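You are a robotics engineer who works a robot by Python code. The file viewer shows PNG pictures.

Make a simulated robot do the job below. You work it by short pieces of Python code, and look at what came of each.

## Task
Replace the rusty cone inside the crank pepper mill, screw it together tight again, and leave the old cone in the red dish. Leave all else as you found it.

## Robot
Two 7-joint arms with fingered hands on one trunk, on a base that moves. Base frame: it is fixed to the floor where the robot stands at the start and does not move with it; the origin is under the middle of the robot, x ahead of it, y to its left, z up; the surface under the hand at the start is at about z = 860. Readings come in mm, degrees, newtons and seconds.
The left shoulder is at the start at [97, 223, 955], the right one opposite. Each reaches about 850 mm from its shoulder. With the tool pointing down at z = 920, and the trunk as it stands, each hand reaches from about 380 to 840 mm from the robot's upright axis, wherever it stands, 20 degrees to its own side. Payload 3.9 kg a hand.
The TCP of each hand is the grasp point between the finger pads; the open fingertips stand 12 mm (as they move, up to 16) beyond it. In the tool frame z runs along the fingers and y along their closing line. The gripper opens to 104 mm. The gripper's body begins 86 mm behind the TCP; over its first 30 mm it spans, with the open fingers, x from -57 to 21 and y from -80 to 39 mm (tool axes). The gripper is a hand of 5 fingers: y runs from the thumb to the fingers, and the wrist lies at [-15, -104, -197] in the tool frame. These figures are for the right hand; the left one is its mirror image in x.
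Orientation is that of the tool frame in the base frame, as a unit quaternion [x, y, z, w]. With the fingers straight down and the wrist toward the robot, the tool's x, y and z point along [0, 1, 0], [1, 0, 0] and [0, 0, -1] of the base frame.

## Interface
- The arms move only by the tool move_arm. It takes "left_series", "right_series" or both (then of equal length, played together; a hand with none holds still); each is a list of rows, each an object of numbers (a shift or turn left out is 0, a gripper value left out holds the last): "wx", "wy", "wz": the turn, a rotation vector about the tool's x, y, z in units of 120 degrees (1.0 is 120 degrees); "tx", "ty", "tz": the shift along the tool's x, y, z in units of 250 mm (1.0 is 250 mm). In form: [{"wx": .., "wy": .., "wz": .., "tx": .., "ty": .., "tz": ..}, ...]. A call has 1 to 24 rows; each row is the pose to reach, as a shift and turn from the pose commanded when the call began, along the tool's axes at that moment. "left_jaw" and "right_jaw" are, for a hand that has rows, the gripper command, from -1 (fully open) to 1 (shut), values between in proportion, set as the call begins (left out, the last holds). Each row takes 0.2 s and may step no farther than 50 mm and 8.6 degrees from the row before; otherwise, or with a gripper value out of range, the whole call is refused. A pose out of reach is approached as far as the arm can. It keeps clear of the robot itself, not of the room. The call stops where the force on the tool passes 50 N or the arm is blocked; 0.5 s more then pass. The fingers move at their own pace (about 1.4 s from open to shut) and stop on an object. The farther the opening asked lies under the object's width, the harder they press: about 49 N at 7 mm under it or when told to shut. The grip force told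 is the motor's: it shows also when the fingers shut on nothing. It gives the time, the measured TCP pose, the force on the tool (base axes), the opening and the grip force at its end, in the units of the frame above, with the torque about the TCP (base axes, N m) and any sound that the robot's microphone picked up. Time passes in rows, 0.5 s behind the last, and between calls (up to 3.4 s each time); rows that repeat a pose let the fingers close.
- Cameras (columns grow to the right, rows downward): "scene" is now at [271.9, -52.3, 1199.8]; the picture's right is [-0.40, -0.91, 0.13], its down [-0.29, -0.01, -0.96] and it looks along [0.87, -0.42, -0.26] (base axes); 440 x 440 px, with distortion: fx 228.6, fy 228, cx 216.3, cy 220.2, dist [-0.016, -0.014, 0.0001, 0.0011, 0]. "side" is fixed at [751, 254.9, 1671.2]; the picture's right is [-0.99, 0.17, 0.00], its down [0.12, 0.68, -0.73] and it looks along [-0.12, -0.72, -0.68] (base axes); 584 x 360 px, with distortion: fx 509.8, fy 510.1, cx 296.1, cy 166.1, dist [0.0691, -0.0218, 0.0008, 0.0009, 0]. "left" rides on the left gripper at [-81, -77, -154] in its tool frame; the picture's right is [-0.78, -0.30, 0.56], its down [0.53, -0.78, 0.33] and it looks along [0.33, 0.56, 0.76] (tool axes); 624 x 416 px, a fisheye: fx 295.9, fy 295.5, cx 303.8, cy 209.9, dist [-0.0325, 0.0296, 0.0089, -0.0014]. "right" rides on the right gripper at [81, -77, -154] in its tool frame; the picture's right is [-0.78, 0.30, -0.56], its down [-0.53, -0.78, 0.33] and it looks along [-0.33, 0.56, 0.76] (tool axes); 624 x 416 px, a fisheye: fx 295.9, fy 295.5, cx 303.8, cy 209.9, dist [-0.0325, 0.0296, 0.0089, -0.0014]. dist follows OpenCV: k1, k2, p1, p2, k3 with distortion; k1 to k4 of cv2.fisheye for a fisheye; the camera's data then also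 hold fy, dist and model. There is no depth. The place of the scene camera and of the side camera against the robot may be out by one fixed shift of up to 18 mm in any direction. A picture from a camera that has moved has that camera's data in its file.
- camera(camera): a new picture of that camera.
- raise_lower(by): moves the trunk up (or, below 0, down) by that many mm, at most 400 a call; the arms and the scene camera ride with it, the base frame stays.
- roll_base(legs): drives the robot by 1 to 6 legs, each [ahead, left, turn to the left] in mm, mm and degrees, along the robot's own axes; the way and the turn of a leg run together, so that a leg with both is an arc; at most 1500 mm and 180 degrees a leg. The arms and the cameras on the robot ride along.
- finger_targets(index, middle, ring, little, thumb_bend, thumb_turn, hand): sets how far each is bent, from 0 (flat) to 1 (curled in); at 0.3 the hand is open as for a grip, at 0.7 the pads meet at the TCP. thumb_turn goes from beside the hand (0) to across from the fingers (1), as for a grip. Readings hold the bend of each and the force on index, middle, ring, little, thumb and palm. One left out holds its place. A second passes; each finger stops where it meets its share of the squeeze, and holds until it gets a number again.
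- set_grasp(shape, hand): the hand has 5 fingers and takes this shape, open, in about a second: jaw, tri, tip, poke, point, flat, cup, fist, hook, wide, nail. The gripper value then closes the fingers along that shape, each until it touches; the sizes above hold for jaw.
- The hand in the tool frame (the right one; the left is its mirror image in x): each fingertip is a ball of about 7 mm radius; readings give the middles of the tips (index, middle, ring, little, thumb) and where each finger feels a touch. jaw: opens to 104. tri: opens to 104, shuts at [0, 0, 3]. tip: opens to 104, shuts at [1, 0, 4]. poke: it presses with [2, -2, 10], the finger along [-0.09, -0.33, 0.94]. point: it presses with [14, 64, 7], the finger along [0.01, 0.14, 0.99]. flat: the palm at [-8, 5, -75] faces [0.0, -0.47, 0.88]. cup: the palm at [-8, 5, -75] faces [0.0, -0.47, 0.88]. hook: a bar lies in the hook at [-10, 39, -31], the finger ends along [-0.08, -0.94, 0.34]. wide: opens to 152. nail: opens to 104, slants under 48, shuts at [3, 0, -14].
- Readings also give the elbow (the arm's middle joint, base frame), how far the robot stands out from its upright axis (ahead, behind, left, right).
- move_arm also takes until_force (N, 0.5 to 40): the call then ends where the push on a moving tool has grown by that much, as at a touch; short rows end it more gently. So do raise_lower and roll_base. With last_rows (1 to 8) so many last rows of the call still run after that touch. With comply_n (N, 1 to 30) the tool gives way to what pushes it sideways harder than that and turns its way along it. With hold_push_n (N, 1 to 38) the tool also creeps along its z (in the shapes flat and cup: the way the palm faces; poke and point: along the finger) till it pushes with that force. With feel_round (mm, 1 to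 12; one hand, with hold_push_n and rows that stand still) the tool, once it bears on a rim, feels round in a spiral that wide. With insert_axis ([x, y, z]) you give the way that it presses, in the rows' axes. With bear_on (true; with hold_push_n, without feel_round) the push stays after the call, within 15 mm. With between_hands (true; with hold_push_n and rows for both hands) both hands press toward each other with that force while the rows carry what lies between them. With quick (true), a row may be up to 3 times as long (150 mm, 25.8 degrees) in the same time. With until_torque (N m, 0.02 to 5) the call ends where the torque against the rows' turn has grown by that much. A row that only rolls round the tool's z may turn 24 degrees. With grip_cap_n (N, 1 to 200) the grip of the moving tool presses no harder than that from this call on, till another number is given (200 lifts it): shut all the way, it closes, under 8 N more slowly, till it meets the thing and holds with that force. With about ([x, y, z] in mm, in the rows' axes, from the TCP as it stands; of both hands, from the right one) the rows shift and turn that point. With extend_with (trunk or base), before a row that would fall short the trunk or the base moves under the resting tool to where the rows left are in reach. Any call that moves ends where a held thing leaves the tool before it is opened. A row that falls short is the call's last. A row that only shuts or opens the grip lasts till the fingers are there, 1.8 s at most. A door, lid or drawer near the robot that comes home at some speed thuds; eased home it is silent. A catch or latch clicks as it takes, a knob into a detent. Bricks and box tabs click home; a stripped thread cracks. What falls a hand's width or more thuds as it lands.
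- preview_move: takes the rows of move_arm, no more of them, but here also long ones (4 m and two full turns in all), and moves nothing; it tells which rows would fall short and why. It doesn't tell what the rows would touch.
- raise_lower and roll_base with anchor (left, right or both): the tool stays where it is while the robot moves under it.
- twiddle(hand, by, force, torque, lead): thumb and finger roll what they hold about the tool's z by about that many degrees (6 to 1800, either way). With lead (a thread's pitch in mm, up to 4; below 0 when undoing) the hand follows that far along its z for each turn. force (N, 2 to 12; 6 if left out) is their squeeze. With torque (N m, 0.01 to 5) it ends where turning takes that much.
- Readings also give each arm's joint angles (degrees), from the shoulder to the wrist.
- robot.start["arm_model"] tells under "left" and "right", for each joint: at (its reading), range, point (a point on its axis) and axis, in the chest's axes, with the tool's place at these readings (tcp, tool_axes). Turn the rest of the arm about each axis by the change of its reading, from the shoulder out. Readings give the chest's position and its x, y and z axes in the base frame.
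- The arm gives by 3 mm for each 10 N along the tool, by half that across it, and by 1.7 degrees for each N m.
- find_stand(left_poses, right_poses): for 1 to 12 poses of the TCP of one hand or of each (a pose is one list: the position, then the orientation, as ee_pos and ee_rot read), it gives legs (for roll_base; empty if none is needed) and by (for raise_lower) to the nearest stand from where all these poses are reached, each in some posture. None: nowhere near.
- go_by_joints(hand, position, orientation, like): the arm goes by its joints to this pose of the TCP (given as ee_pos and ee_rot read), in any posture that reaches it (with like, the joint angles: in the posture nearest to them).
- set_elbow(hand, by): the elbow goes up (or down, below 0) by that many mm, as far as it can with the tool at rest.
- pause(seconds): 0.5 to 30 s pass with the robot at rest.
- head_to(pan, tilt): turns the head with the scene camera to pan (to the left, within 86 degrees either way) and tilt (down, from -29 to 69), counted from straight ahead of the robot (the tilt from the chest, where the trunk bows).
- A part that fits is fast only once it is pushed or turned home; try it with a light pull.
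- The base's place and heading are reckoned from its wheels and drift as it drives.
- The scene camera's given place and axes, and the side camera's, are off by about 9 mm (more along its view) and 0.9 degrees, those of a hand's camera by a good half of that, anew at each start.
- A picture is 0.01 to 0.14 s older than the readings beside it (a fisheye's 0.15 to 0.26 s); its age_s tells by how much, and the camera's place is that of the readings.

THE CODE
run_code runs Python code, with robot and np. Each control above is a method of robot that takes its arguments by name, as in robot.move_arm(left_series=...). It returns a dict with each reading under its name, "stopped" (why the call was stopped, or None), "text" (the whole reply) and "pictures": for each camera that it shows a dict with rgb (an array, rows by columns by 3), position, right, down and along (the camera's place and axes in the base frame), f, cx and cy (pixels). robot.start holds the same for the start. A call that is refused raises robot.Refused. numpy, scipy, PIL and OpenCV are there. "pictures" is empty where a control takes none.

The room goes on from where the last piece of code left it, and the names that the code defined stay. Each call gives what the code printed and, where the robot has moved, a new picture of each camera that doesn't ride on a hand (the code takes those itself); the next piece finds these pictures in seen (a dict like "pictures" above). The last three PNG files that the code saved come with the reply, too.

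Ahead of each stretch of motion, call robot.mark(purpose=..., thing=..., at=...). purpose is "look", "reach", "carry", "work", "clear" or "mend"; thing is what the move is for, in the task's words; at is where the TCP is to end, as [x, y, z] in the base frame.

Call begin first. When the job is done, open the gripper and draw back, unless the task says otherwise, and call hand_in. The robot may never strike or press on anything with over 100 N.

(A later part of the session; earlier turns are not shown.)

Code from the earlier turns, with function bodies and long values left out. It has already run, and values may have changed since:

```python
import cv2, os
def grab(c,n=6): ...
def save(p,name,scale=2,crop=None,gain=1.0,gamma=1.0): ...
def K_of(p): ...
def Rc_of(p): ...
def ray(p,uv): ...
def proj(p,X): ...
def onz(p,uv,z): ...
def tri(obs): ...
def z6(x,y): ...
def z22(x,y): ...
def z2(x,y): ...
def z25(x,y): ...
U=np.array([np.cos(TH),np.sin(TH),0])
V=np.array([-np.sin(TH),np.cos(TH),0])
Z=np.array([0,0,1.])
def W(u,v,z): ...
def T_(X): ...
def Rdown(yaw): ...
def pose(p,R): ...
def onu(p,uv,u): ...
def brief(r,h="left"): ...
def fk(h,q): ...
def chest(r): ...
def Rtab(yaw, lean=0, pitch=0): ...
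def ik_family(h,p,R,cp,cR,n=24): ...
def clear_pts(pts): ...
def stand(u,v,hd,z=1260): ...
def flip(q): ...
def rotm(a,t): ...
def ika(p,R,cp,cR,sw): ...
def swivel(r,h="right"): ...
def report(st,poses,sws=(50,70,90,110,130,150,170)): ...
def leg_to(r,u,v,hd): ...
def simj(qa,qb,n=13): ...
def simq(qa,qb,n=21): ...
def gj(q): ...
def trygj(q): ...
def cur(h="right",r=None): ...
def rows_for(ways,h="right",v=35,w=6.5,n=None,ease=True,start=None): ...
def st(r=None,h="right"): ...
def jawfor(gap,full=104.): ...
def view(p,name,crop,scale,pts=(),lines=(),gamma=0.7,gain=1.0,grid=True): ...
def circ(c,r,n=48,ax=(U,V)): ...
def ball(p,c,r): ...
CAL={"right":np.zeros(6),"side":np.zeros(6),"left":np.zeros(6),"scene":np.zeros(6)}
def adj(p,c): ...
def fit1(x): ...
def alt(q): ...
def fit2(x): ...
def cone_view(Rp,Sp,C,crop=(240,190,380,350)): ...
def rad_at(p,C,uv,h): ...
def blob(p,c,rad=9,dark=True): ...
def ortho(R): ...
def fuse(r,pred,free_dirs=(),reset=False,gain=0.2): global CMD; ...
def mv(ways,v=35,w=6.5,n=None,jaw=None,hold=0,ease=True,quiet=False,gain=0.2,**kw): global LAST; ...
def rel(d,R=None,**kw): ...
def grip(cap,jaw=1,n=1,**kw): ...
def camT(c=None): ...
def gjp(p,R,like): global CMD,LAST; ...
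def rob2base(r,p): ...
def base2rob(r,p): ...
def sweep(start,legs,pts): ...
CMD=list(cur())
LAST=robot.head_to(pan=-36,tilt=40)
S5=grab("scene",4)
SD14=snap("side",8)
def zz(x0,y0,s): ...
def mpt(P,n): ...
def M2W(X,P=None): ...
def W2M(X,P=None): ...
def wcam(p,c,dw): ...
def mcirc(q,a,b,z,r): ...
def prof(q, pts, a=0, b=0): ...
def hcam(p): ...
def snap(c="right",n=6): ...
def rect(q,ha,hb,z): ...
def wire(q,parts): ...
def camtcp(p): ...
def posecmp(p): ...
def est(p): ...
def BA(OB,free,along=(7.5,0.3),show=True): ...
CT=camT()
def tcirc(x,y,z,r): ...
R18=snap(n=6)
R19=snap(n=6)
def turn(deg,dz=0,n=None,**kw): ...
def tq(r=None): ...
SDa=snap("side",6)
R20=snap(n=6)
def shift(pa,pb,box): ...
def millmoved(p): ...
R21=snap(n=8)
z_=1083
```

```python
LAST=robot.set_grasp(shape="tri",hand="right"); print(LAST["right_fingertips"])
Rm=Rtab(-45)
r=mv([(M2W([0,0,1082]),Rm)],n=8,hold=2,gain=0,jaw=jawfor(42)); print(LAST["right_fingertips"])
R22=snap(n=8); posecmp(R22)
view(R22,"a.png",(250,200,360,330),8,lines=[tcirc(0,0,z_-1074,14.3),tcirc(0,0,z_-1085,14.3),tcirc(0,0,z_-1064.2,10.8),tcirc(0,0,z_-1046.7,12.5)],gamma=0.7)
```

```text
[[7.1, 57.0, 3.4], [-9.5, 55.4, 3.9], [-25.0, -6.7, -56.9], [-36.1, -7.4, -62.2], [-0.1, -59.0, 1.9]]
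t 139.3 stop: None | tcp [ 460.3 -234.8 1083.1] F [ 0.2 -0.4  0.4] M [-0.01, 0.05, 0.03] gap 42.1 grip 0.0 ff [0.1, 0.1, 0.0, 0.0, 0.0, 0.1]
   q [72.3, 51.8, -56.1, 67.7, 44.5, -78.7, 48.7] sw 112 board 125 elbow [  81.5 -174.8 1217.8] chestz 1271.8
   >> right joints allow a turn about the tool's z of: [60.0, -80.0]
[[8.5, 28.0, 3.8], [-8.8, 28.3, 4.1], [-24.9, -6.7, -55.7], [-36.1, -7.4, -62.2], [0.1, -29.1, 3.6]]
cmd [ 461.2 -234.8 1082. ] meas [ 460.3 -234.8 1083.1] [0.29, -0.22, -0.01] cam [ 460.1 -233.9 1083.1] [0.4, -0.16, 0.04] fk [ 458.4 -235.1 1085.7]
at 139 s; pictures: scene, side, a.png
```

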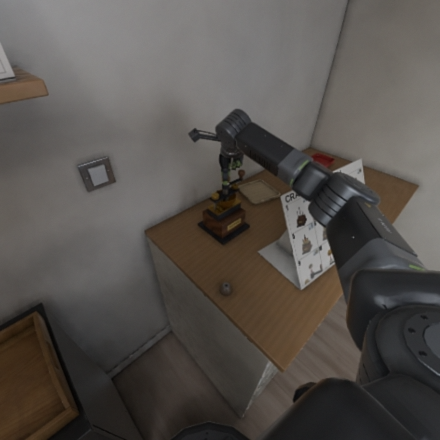

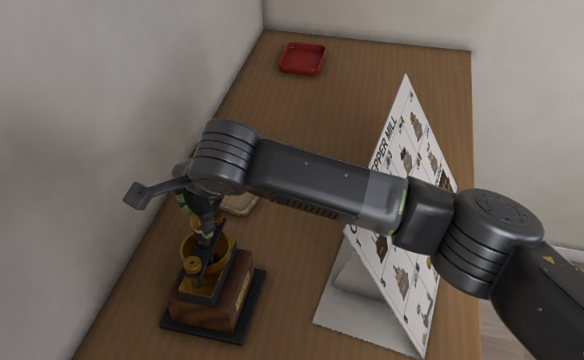

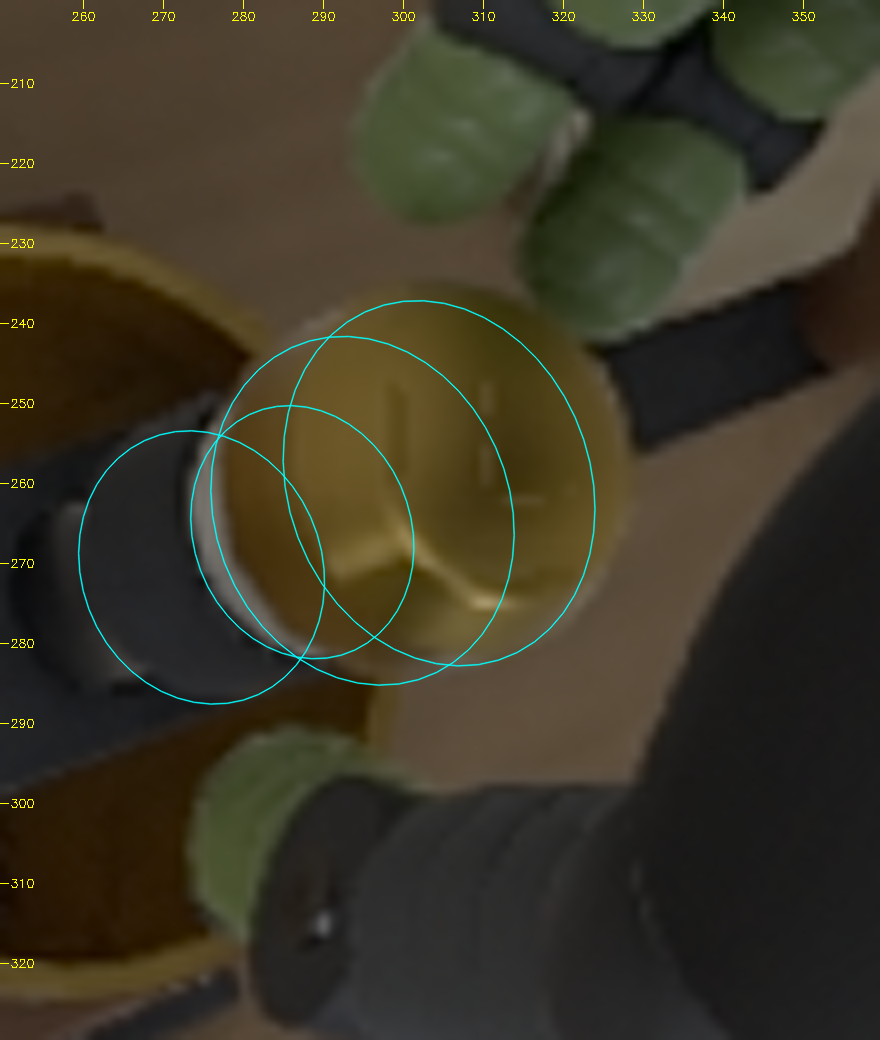

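```python
def tq(r=None):
    r=r or LAST; print("   Mz",r["right_wrist_torque"][2],"F",np.round(np.array(r["right_ft_force"])@np.c_[U,V,Z],1).tolist(),"gap",r["right_finger_gap"],"grip",r["right_grasp_force"],r["right_finger forces"][:2],r["right_finger forces"][4],"tips x",[r["right_fingertips"][i][0] for i in (0,1,4)],r["stopped"],[l for l in r["text"].split("\n") if "sound" in l or "heard" in l])
robot.mark(purpose="work",thing="dome nut of the pepper mill",at=list(CMD[0]))
grip(45,1,n=1)
for i in range(5):
    r=turn(-6,n=2,hold=1,quiet=True); tq()
    if np.hypot(*r["right_ft_force"][:2])>12: break
R23=snap(n=6); view(R23,"a.png",(250,200,360,330),6,gamma=0.7)
```

```text
t 140.8 stop: None | tcp [ 461.4 -235.2 1083.1] F [ 0.2 -0.  -0.6] M [-0.02, -0.04, 0.0] gap 23.6 grip 45.1 ff [10.6, 9.9, 0.0, 0.0, 20.3, 0.1]
   q [72.2, 51.8, -56.1, 67.7, 44.6, -78.6, 48.6] sw 112 board 124 elbow [  81.5 -174.8 1217.8] chestz 1271.8
   >> right_touch: [[7.3, 14.0, 4.7], [-6.9, 16.2, 2.9], -, -, [1.5, -12.3, 2.6]]
   >> right joints allow a turn about the tool's z of: [60.0, -80.0]
   tips [8.8, 18.5, 4.0] [-0.2, -15.9, 1.6]
   Mz -0.14 F [-2.4, 0.3, 0.0] gap 17.9 grip 45.1 [22.7, 23.9] 43.4 tips x [8.8, -7.2, 3.2] None []
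   Mz -0.14 F [-4.1, 0.1, 1.1] gap 17.6 grip 44.8 [20.8, 22.3] 43.1 tips x [8.8, -10.3, 5.3] None []
   Mz -0.16 F [-1.1, 4.2, 0.3] gap 16.7 grip 45.6 [18.1, 26.4] 44.2 tips x [9.1, -10.1, -0.1] None []
   Mz 0.0 F [-3.7, 11.7, 0.3] gap 14.5 grip 45.1 [7.8, 24.4] 35.3 tips x [4.8, -9.0, -3.7] None []
at 145 s; pictures: scene, side, a.png
```

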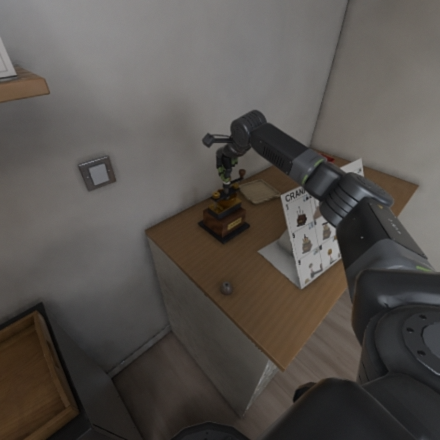

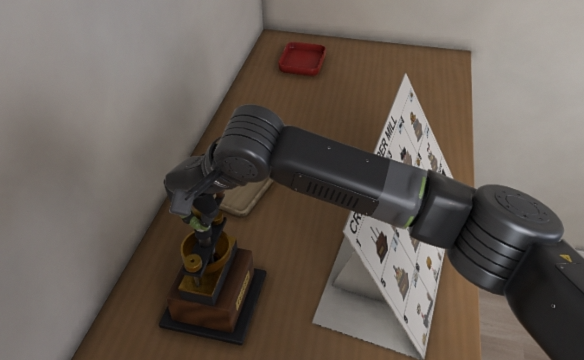

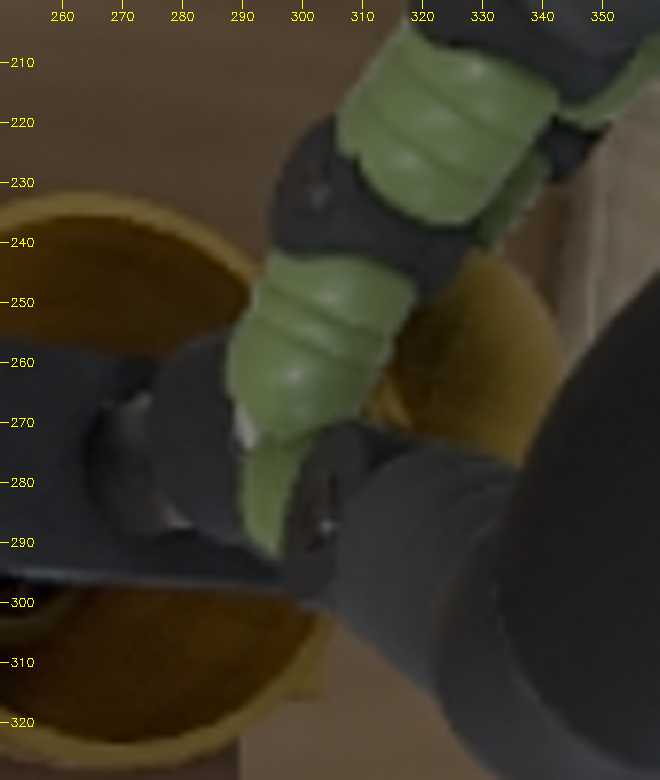

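```python
robot.mark(purpose="mend",thing="dome nut of the pepper mill",at=list(CMD[0]))
LAST=robot.set_grasp(shape="tip",hand="right"); st()
Rm=Rtab(-30)
r=mv([(M2W([0,0,1082]),Rm)],n=3,hold=3,gain=0,jaw=jawfor(42))
R24=snap(n=12); posecmp(R24); SDa=snap("side",12); millmoved(SDa)
view(R24,"a.png",(250,220,340,300),11,gamma=0.7); view(R18,"b.png",(250,220,340,300),11,gamma=0.7)
```

```text
t 145.4 stop: None | tcp [ 460.4 -239.2 1082.8] F [-0.4 -0.4  0.6] M [0.0, 0.02, 0.01] gap 95.7 grip 0.0 ff [0.1, 0.0, 0.0, 0.0, 0.1, 0.1]
   q [71.6, 56.0, -55.1, 66.6, 59.5, -68.0, 21.5] sw 112 board 121 elbow [  56.5 -188.7 1219. ] chestz 1269.8
t 147.2 stop: None | tcp [ 460.5 -233.6 1081.8] F [-0.8  0.3 -0.4] M [-0.01, 0.0, 0.04] gap 41.5 grip 0.0 ff [0.0, 0.1, 0.0, 0.1, 0.0, 0.0]
   q [72.0, 54.8, -56.1, 67.9, 53.6, -71.4, 32.6] sw 111 board 123 elbow [  63.6 -183.8 1217.7] chestz 1269.6
   >> right joints allow a turn about the tool's z of: [80.0, -60.0]
cmd [ 461.2 -234.8 1082. ] meas [ 460.5 -233.6 1081.8] [-0.01, -0.16, 0.03] cam [ 460.  -234.  1082.1] [0.19, -0.11, 0.2] fk [ 458.4 -233.1 1085.2]
mill shift px ([-0.009999999776482582, -0.20000000298023224], 0.991) ([-0.1899999976158142, -0.17000000178813934], 0.991)
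at 147 s; pictures: scene, side, a.png, b.png
```

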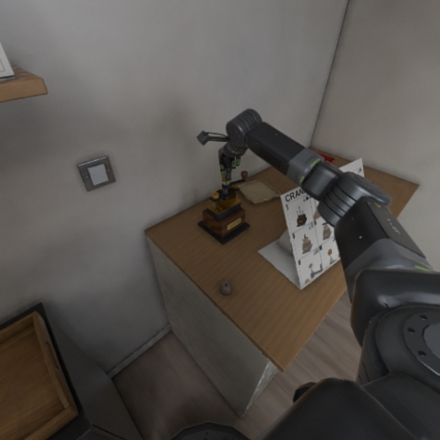

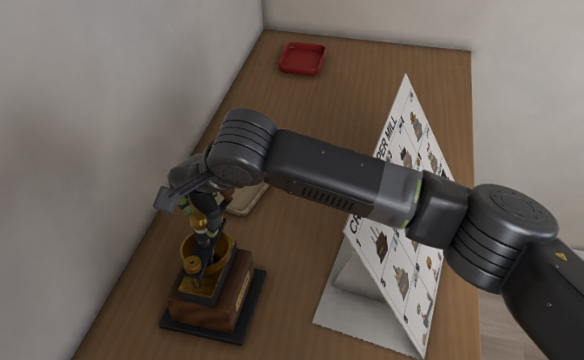

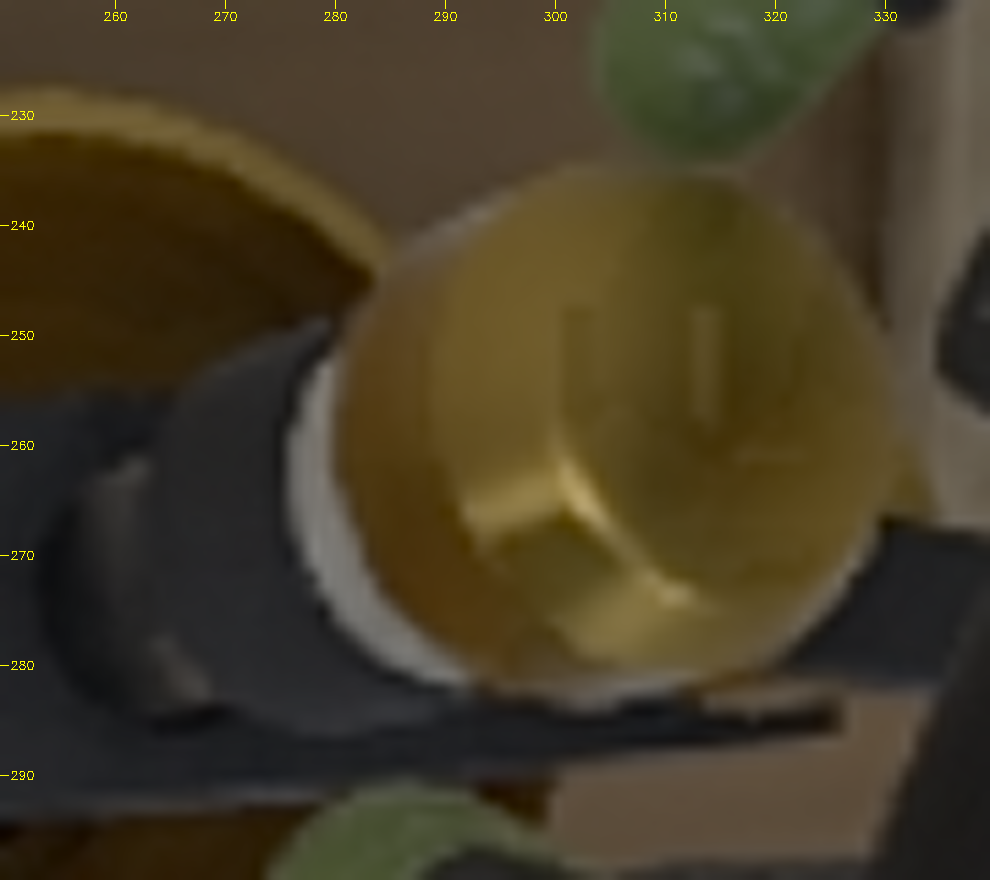

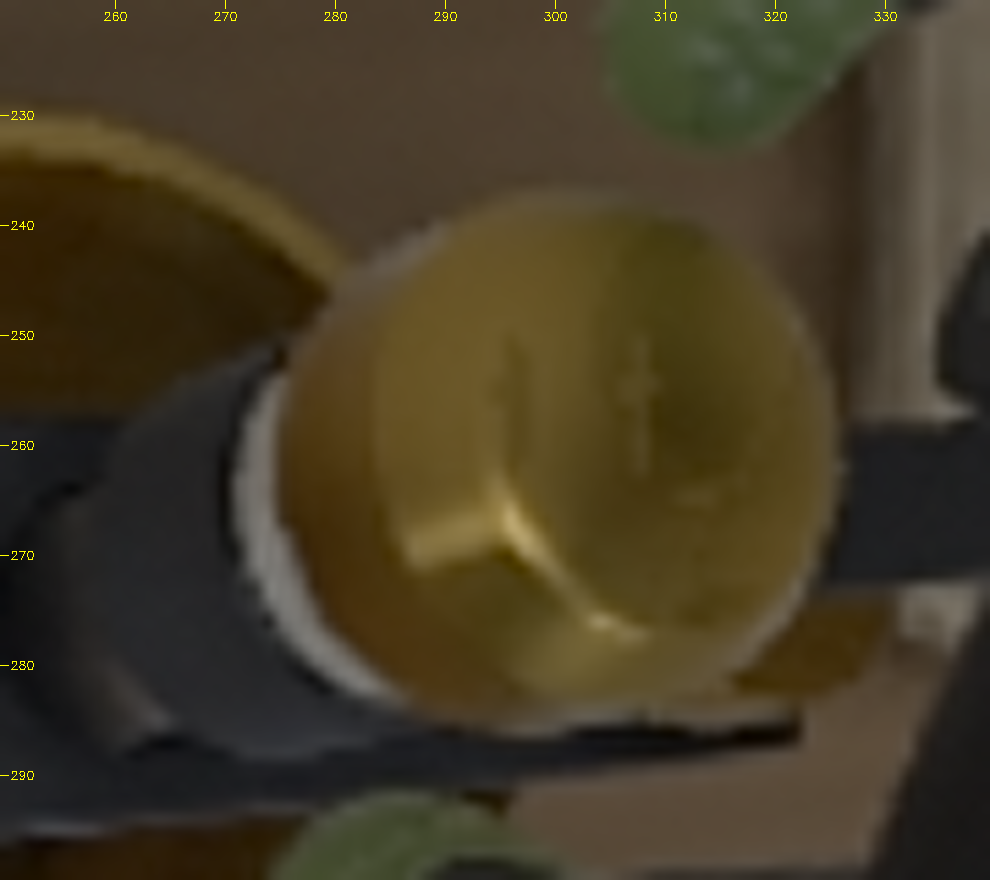

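```python
S6=grab("scene",10)
view(S6,"a.png",(195,140,275,245),9,gamma=0.7); view(S5,"b.png",(195,140,275,245),9,gamma=0.7)
view(SDa,"c.png",(150,150,280,300),6.5,gamma=0.7)
```

```text
at 147 s; pictures: a.png, b.png, c.png
```

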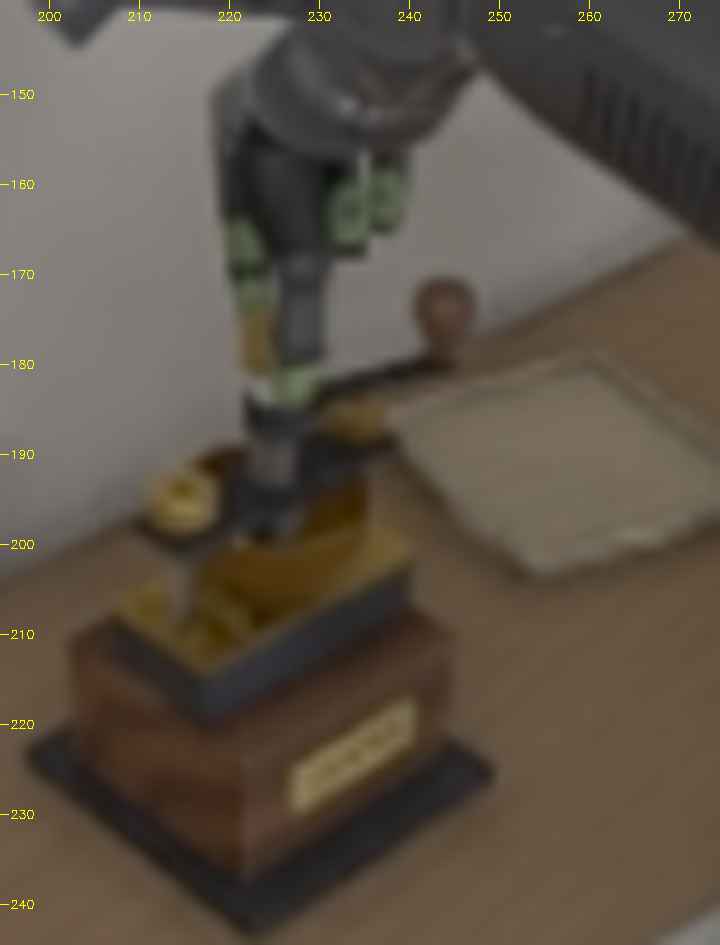

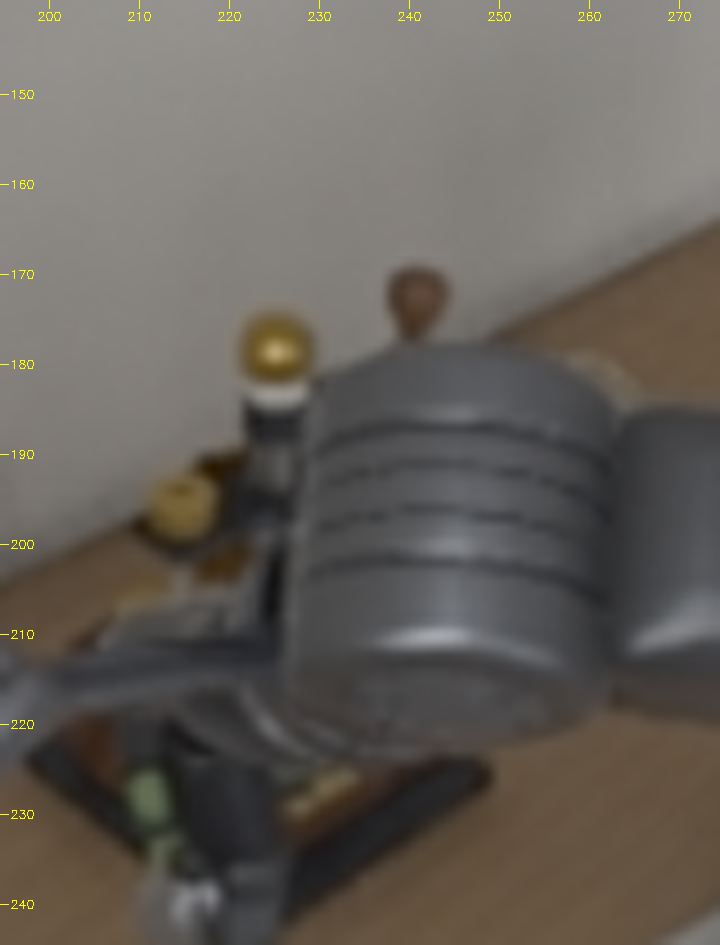

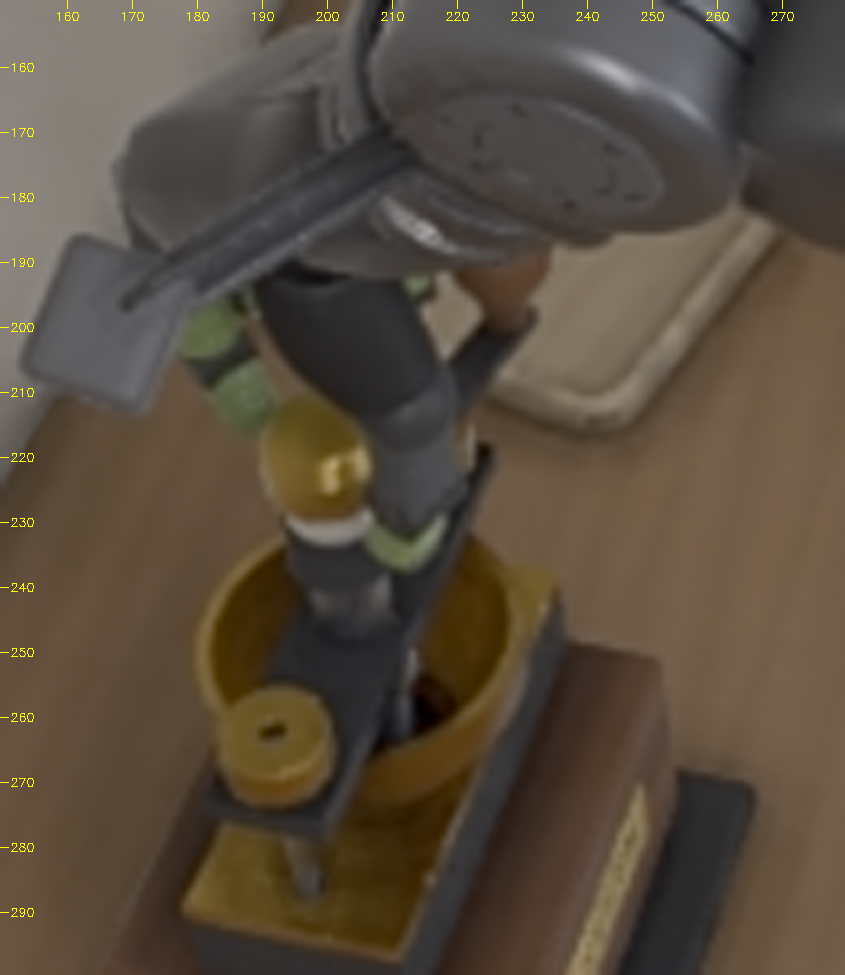

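```python
d=onz(CT,(307,257.7),-3); print(d)
r=rel(CMD[1]@np.array([d[0]-0.7,d[1]-0.5,0]),n=1,hold=2)
R25=snap(n=6); posecmp(R25)
robot.mark(purpose="work",thing="dome nut of the pepper mill",at=list(CMD[0]))
LAST=robot.twiddle(hand="right",by=-180,force=12,lead=-1.5); st(); print(LAST["text"][-500:])
R26=snap(n=12); posecmp(R26)
view(R25,"a.png",(250,220,340,300),9,gamma=0.7); view(R26,"b.png",(250,220,340,300),9,gamma=0.7)
```

```text
[-0.2  1.3 -3. ]
t 147.8 stop: None | tcp [ 461.6 -236.3 1083.8] F [-0.7  0.4 -0.8] M [0.04, 0.0, 0.01] gap 41.5 grip 0.1 ff [0.0, 0.0, 0.0, 0.0, 0.1, 0.1]
   q [72.1, 54.7, -56.0, 67.4, 53.7, -71.2, 32.2] sw 112 board 122 elbow [  62.9 -183.  1217.4] chestz 1269.6
   >> right joints allow a turn about the tool's z of: [80.0, -60.0]
cmd [ 461.4 -236.  1082. ] meas [ 461.6 -236.3 1083.8] [0.08, -0.09, 0.03] cam [ 460.2 -236.3 1083.2] [0.16, -0.12, 0.24] fk [ 459.2 -234.8 1085.6]
t 176.5 stop: the grip shut on nothing | tcp [ 457.1 -223.1 1081.9] F [ 0.3  1.5 -0.5] M [-0.01, -0.02, -0.01] gap 6.8 grip 12.1 ff [0.0, 0.0, 0.0, 0.0, 0.0, 0.1]
   q [69.4, 52.0, -43.7, 54.6, 77.1, -71.5, -24.7] sw 122 board 113 elbow [  74.  -180.5 1212.4] chestz 1269.6
   >> fingers rolled: -160.0
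   >> strokes: 3
   >> stopped: the grip shut on nothing
, -60.6], [-35.7, -7.5, -66.1], [4.0, 0.9, 0.3]]
right_joint angles: [69.4, 52.0, -43.7, 54.6, 77.1, -71.5, -24.7]
right_elbow: [478.9, -66.1, 1212.4]
trunk travel left (down, up): [-384.0, 8.0]
robot x, y, heading: [528.0, 456.7, -29.6]
stands out: [648.0, 306.0, 542.0, 573.0]
chest position: [501.5, 468.0, 1269.6]
chest axes: [[0.87, -0.493, -0.0023], [0.493, 0.87, 0.0004], [0.0018, -0.0014, 1.0]]
head pan, tilt: [-35.9, 39.9]
fingers rolled: -160.0
strokes: 3
stopped: the grip shut on nothing
cmd [ 461.4 -236.  1082. ] meas [ 457.1 -223.1 1081.9] [0.4, -0.27, 41.59] cam [ 456.9 -222.2 1082.8] [0.15, -0.18, 41.63] fk [ 455.6 -222.6 1084.8]
at 176 s; pictures: scene, side, a.png, b.png
```

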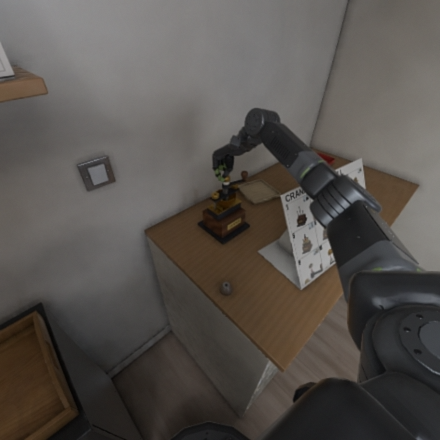

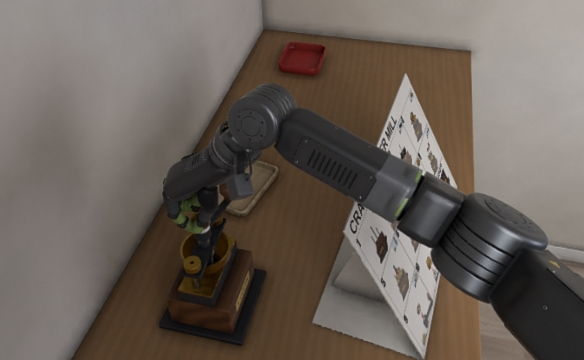

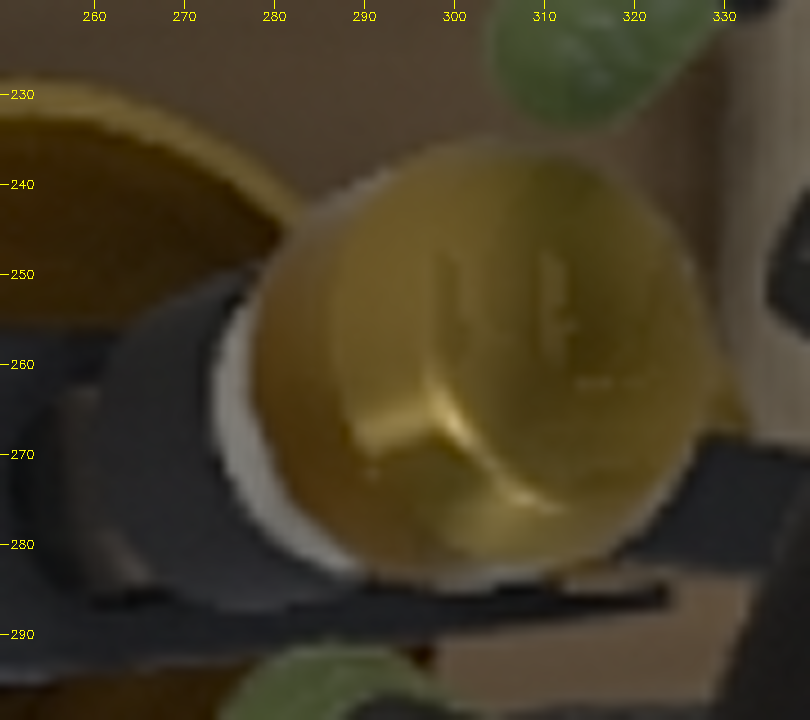

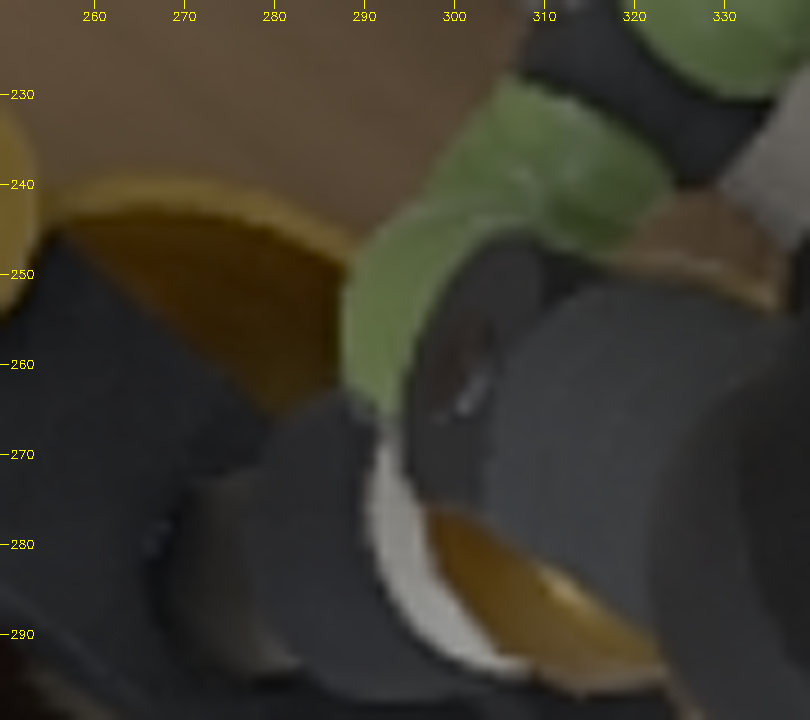

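```python
CMD=list(est(R26))
robot.mark(purpose="mend",thing="dome nut of the pepper mill",at=list(M2W([-24,12,1110])))
Rm=Rtab(-25)
r=mv([(CMD[0]+V*6+Z*12,None),(M2W([-8,14,1120]),Rtab(-8)),(M2W([0,0,1115])-Rm[:,1]*28,Rm)],v=15,jaw=jawfor(40),hold=1)
R27=snap(n=12); posecmp(R27)
view(R27,"a.png",(200,180,350,300),7,gamma=0.7,lines=wire(adj(R27,CAL["right"]),["dome","bridge"]))
r=rel(-Z*4,n=2); r=grip(None,None,n=8,hold_push_n=2)
R28=snap(n=6); posecmp(R28)
for i in range(3):
    rr_=robot.pause(seconds=0.5) if i else LAST
    p,R=cur("right",rr_); t=rr_.get("right_touch")
    if t and t[0]: print(t,W2M(p+R@np.array(t[0])),W2M(est(R28)[0]+R@np.array(t[0])))
    break
```

```text
t 178.5 stop: None | tcp [ 436.3 -224.6 1113.8] F [-0.1 -0.4  1. ] M [0.02, 0.02, 0.02] gap 40.6 grip 0.1 ff [0.0, 0.1, 0.0, 0.0, 0.0, 0.1]
   q [68.5, 57.6, -46.9, 75.6, 53.8, -77.7, 28.4] sw 117 board 141 elbow [  49.4 -192.2 1212.6] chestz 1269.6
   >> right joints allow a turn about the tool's z of: [100.0, -70.0]
cmd [ 435.9 -223.3 1114.8] meas [ 436.3 -224.6 1113.8] [-0.2, -0.06, -0.55] cam [ 435.9 -225.7 1114.2] [-0.2, 0.05, -0.4] fk [ 433.2 -224.4 1116.4]
t 179.0 stop: None | tcp [ 436.6 -224.6 1110. ] F [-0.   0.1 -0.1] M [0.01, 0.0, -0.01] gap 40.6 grip 0.0 ff [0.0, 0.1, 0.0, 0.0, 0.0, 0.0]
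   q [68.0, 57.6, -46.9, 75.9, 53.8, -77.3, 28.5] sw 116 board 139 elbow [  46.  -191.7 1209.7] chestz 1269.6
   >> right joints allow a turn about the tool's z of: [100.0, -70.0]
t 181.0 stop: None | tcp [ 435.6 -224.3 1105.1] F [ 0.5 -0.7  0.2] M [-0.04, 0.0, -0.03] gap 40.6 grip 0.1 ff [0.0, 0.0, 0.0, 0.0, 0.0, 0.0]
   q [67.2, 57.8, -47.0, 75.9, 53.7, -76.5, 28.7] sw 116 board 135 elbow [  44.9 -192.4 1210.5] chestz 1269.6
   >> right joints allow a turn about the tool's z of: [100.0, -70.0]
   tips [-0.1, 27.5, 3.6] [0.0, -27.9, 3.4]
cmd [ 435.9 -223.3 1105.1] meas [ 435.6 -224.3 1105.1] [-0.2, -0.06, -0.44] cam [ 436.3 -224.4 1105.5] [-0.18, 0.06, -0.32] fk [ 433.  -224.  1106.1]
at 181 s; pictures: scene, side, a.png
```

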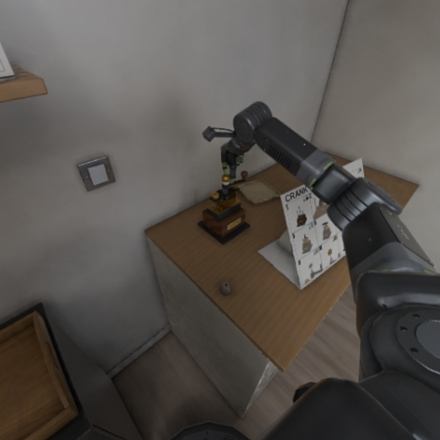

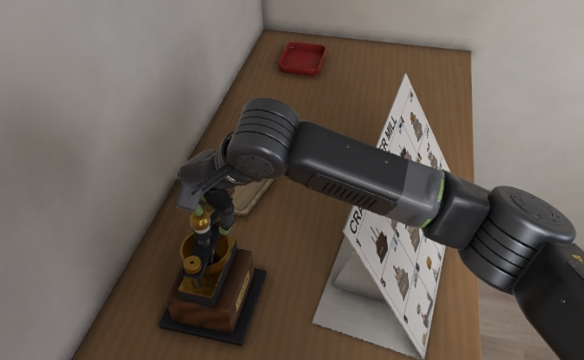

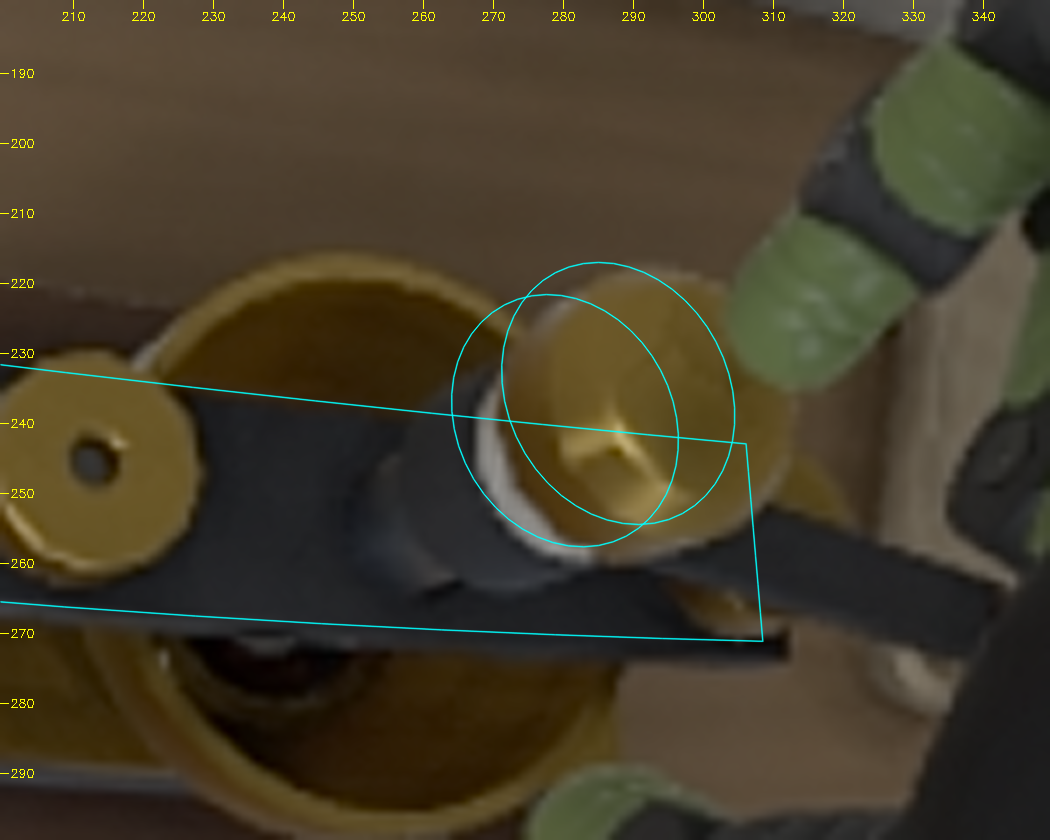

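```python
r=grip(None,None,n=10,hold_push_n=2)
R28=snap(n=8); posecmp(R28)
t=LAST.get("right_touch"); p,R=est(R28)
if t and t[0]: print(t,W2M(p+R@np.array(t[0])))
SDa=snap("side",12); millmoved(SDa)
view(R28,"a.png",(160,180,350,320),5.5,gamma=0.7,lines=wire(adj(R28,CAL["right"]),["dome","bridge","nuts","flange","box"]))
```

```text
t 183.5 stop: None | tcp [ 434.2 -223.6 1103.6] F [-0.8  1.1  2.4] M [-0.04, -0.06, 0.02] gap 38.9 grip 0.0 ff [1.8, 0.0, 0.1, 0.0, 0.1, 0.1]
   q [67.0, 57.8, -46.9, 76.2, 53.6, -76.4, 28.9] sw 116 board 135 elbow [  45.5 -191.  1211. ] chestz 1270.2
   >> right_touch: [[0.8, 29.4, 10.9], -, -, -, -]
   >> right joints allow a turn about the tool's z of: [100.0, -70.0]
   tips [-0.1, 27.5, 3.6] [0.0, -27.9, 3.4]
cmd [ 435.9 -223.3 1102.9] meas [ 434.2 -223.6 1103.6] [-0.28, -0.14, -0.19] cam [ 434.3 -222.9 1103.6] [-0.21, -0.04, -0.3] fk [ 433.7 -222.3 1106.7]
[[0.8, 29.4, 10.9], None, None, None, None] [  -0.    -0.4 1092.8]
mill shift px ([-0.019999999552965164, -0.20999999344348907], 0.992) ([-0.1599999964237213, -0.2199999988079071], 0.991)
at 184 s; pictures: scene, side, a.png
```

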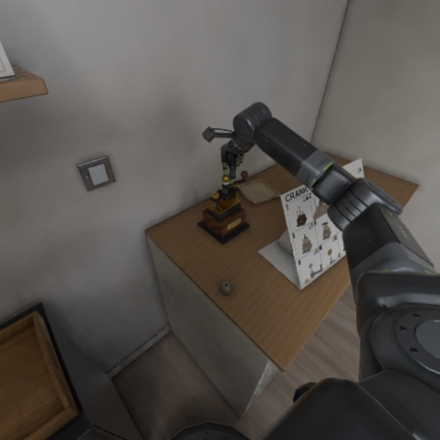

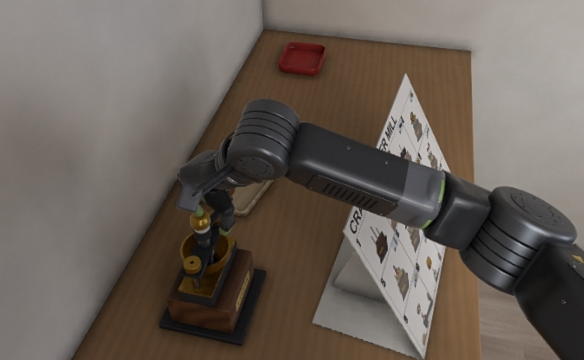

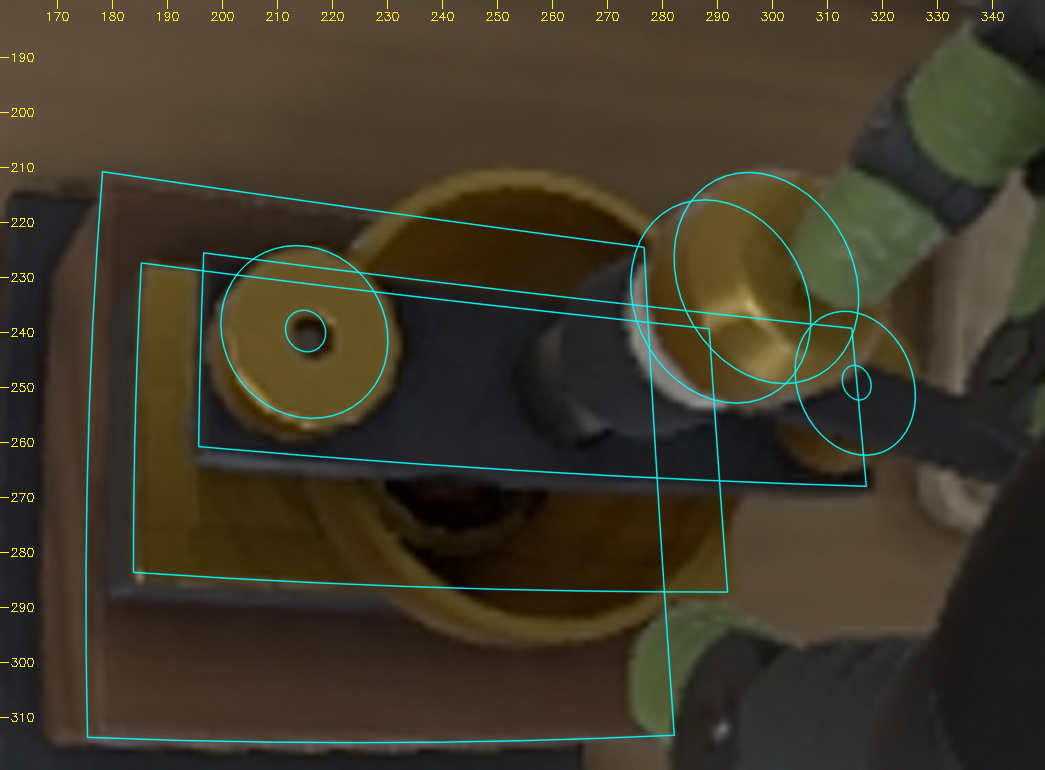

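```python
view(R28,"a.png",(165,205,325,320),7,gamma=0.6)
view(R21,"b.png",(145,210,300,345),7,gamma=0.6)
def green(p,box):
    a=np.asarray(p["rgb"],np.float32); g=(a[...,1]-0.5*(a[...,0]+a[...,2]))/(a.sum(2)+20); return g
view(R28,"c.png",(265,195,345,330),8,gamma=0.7,lines=[ball(CT,np.array([0,27.6,4.0]),6.5),ball(CT,np.array([0,-28,3.2]),7.5)])
```

```text
at 184 s; pictures: a.png, b.png, c.png
```

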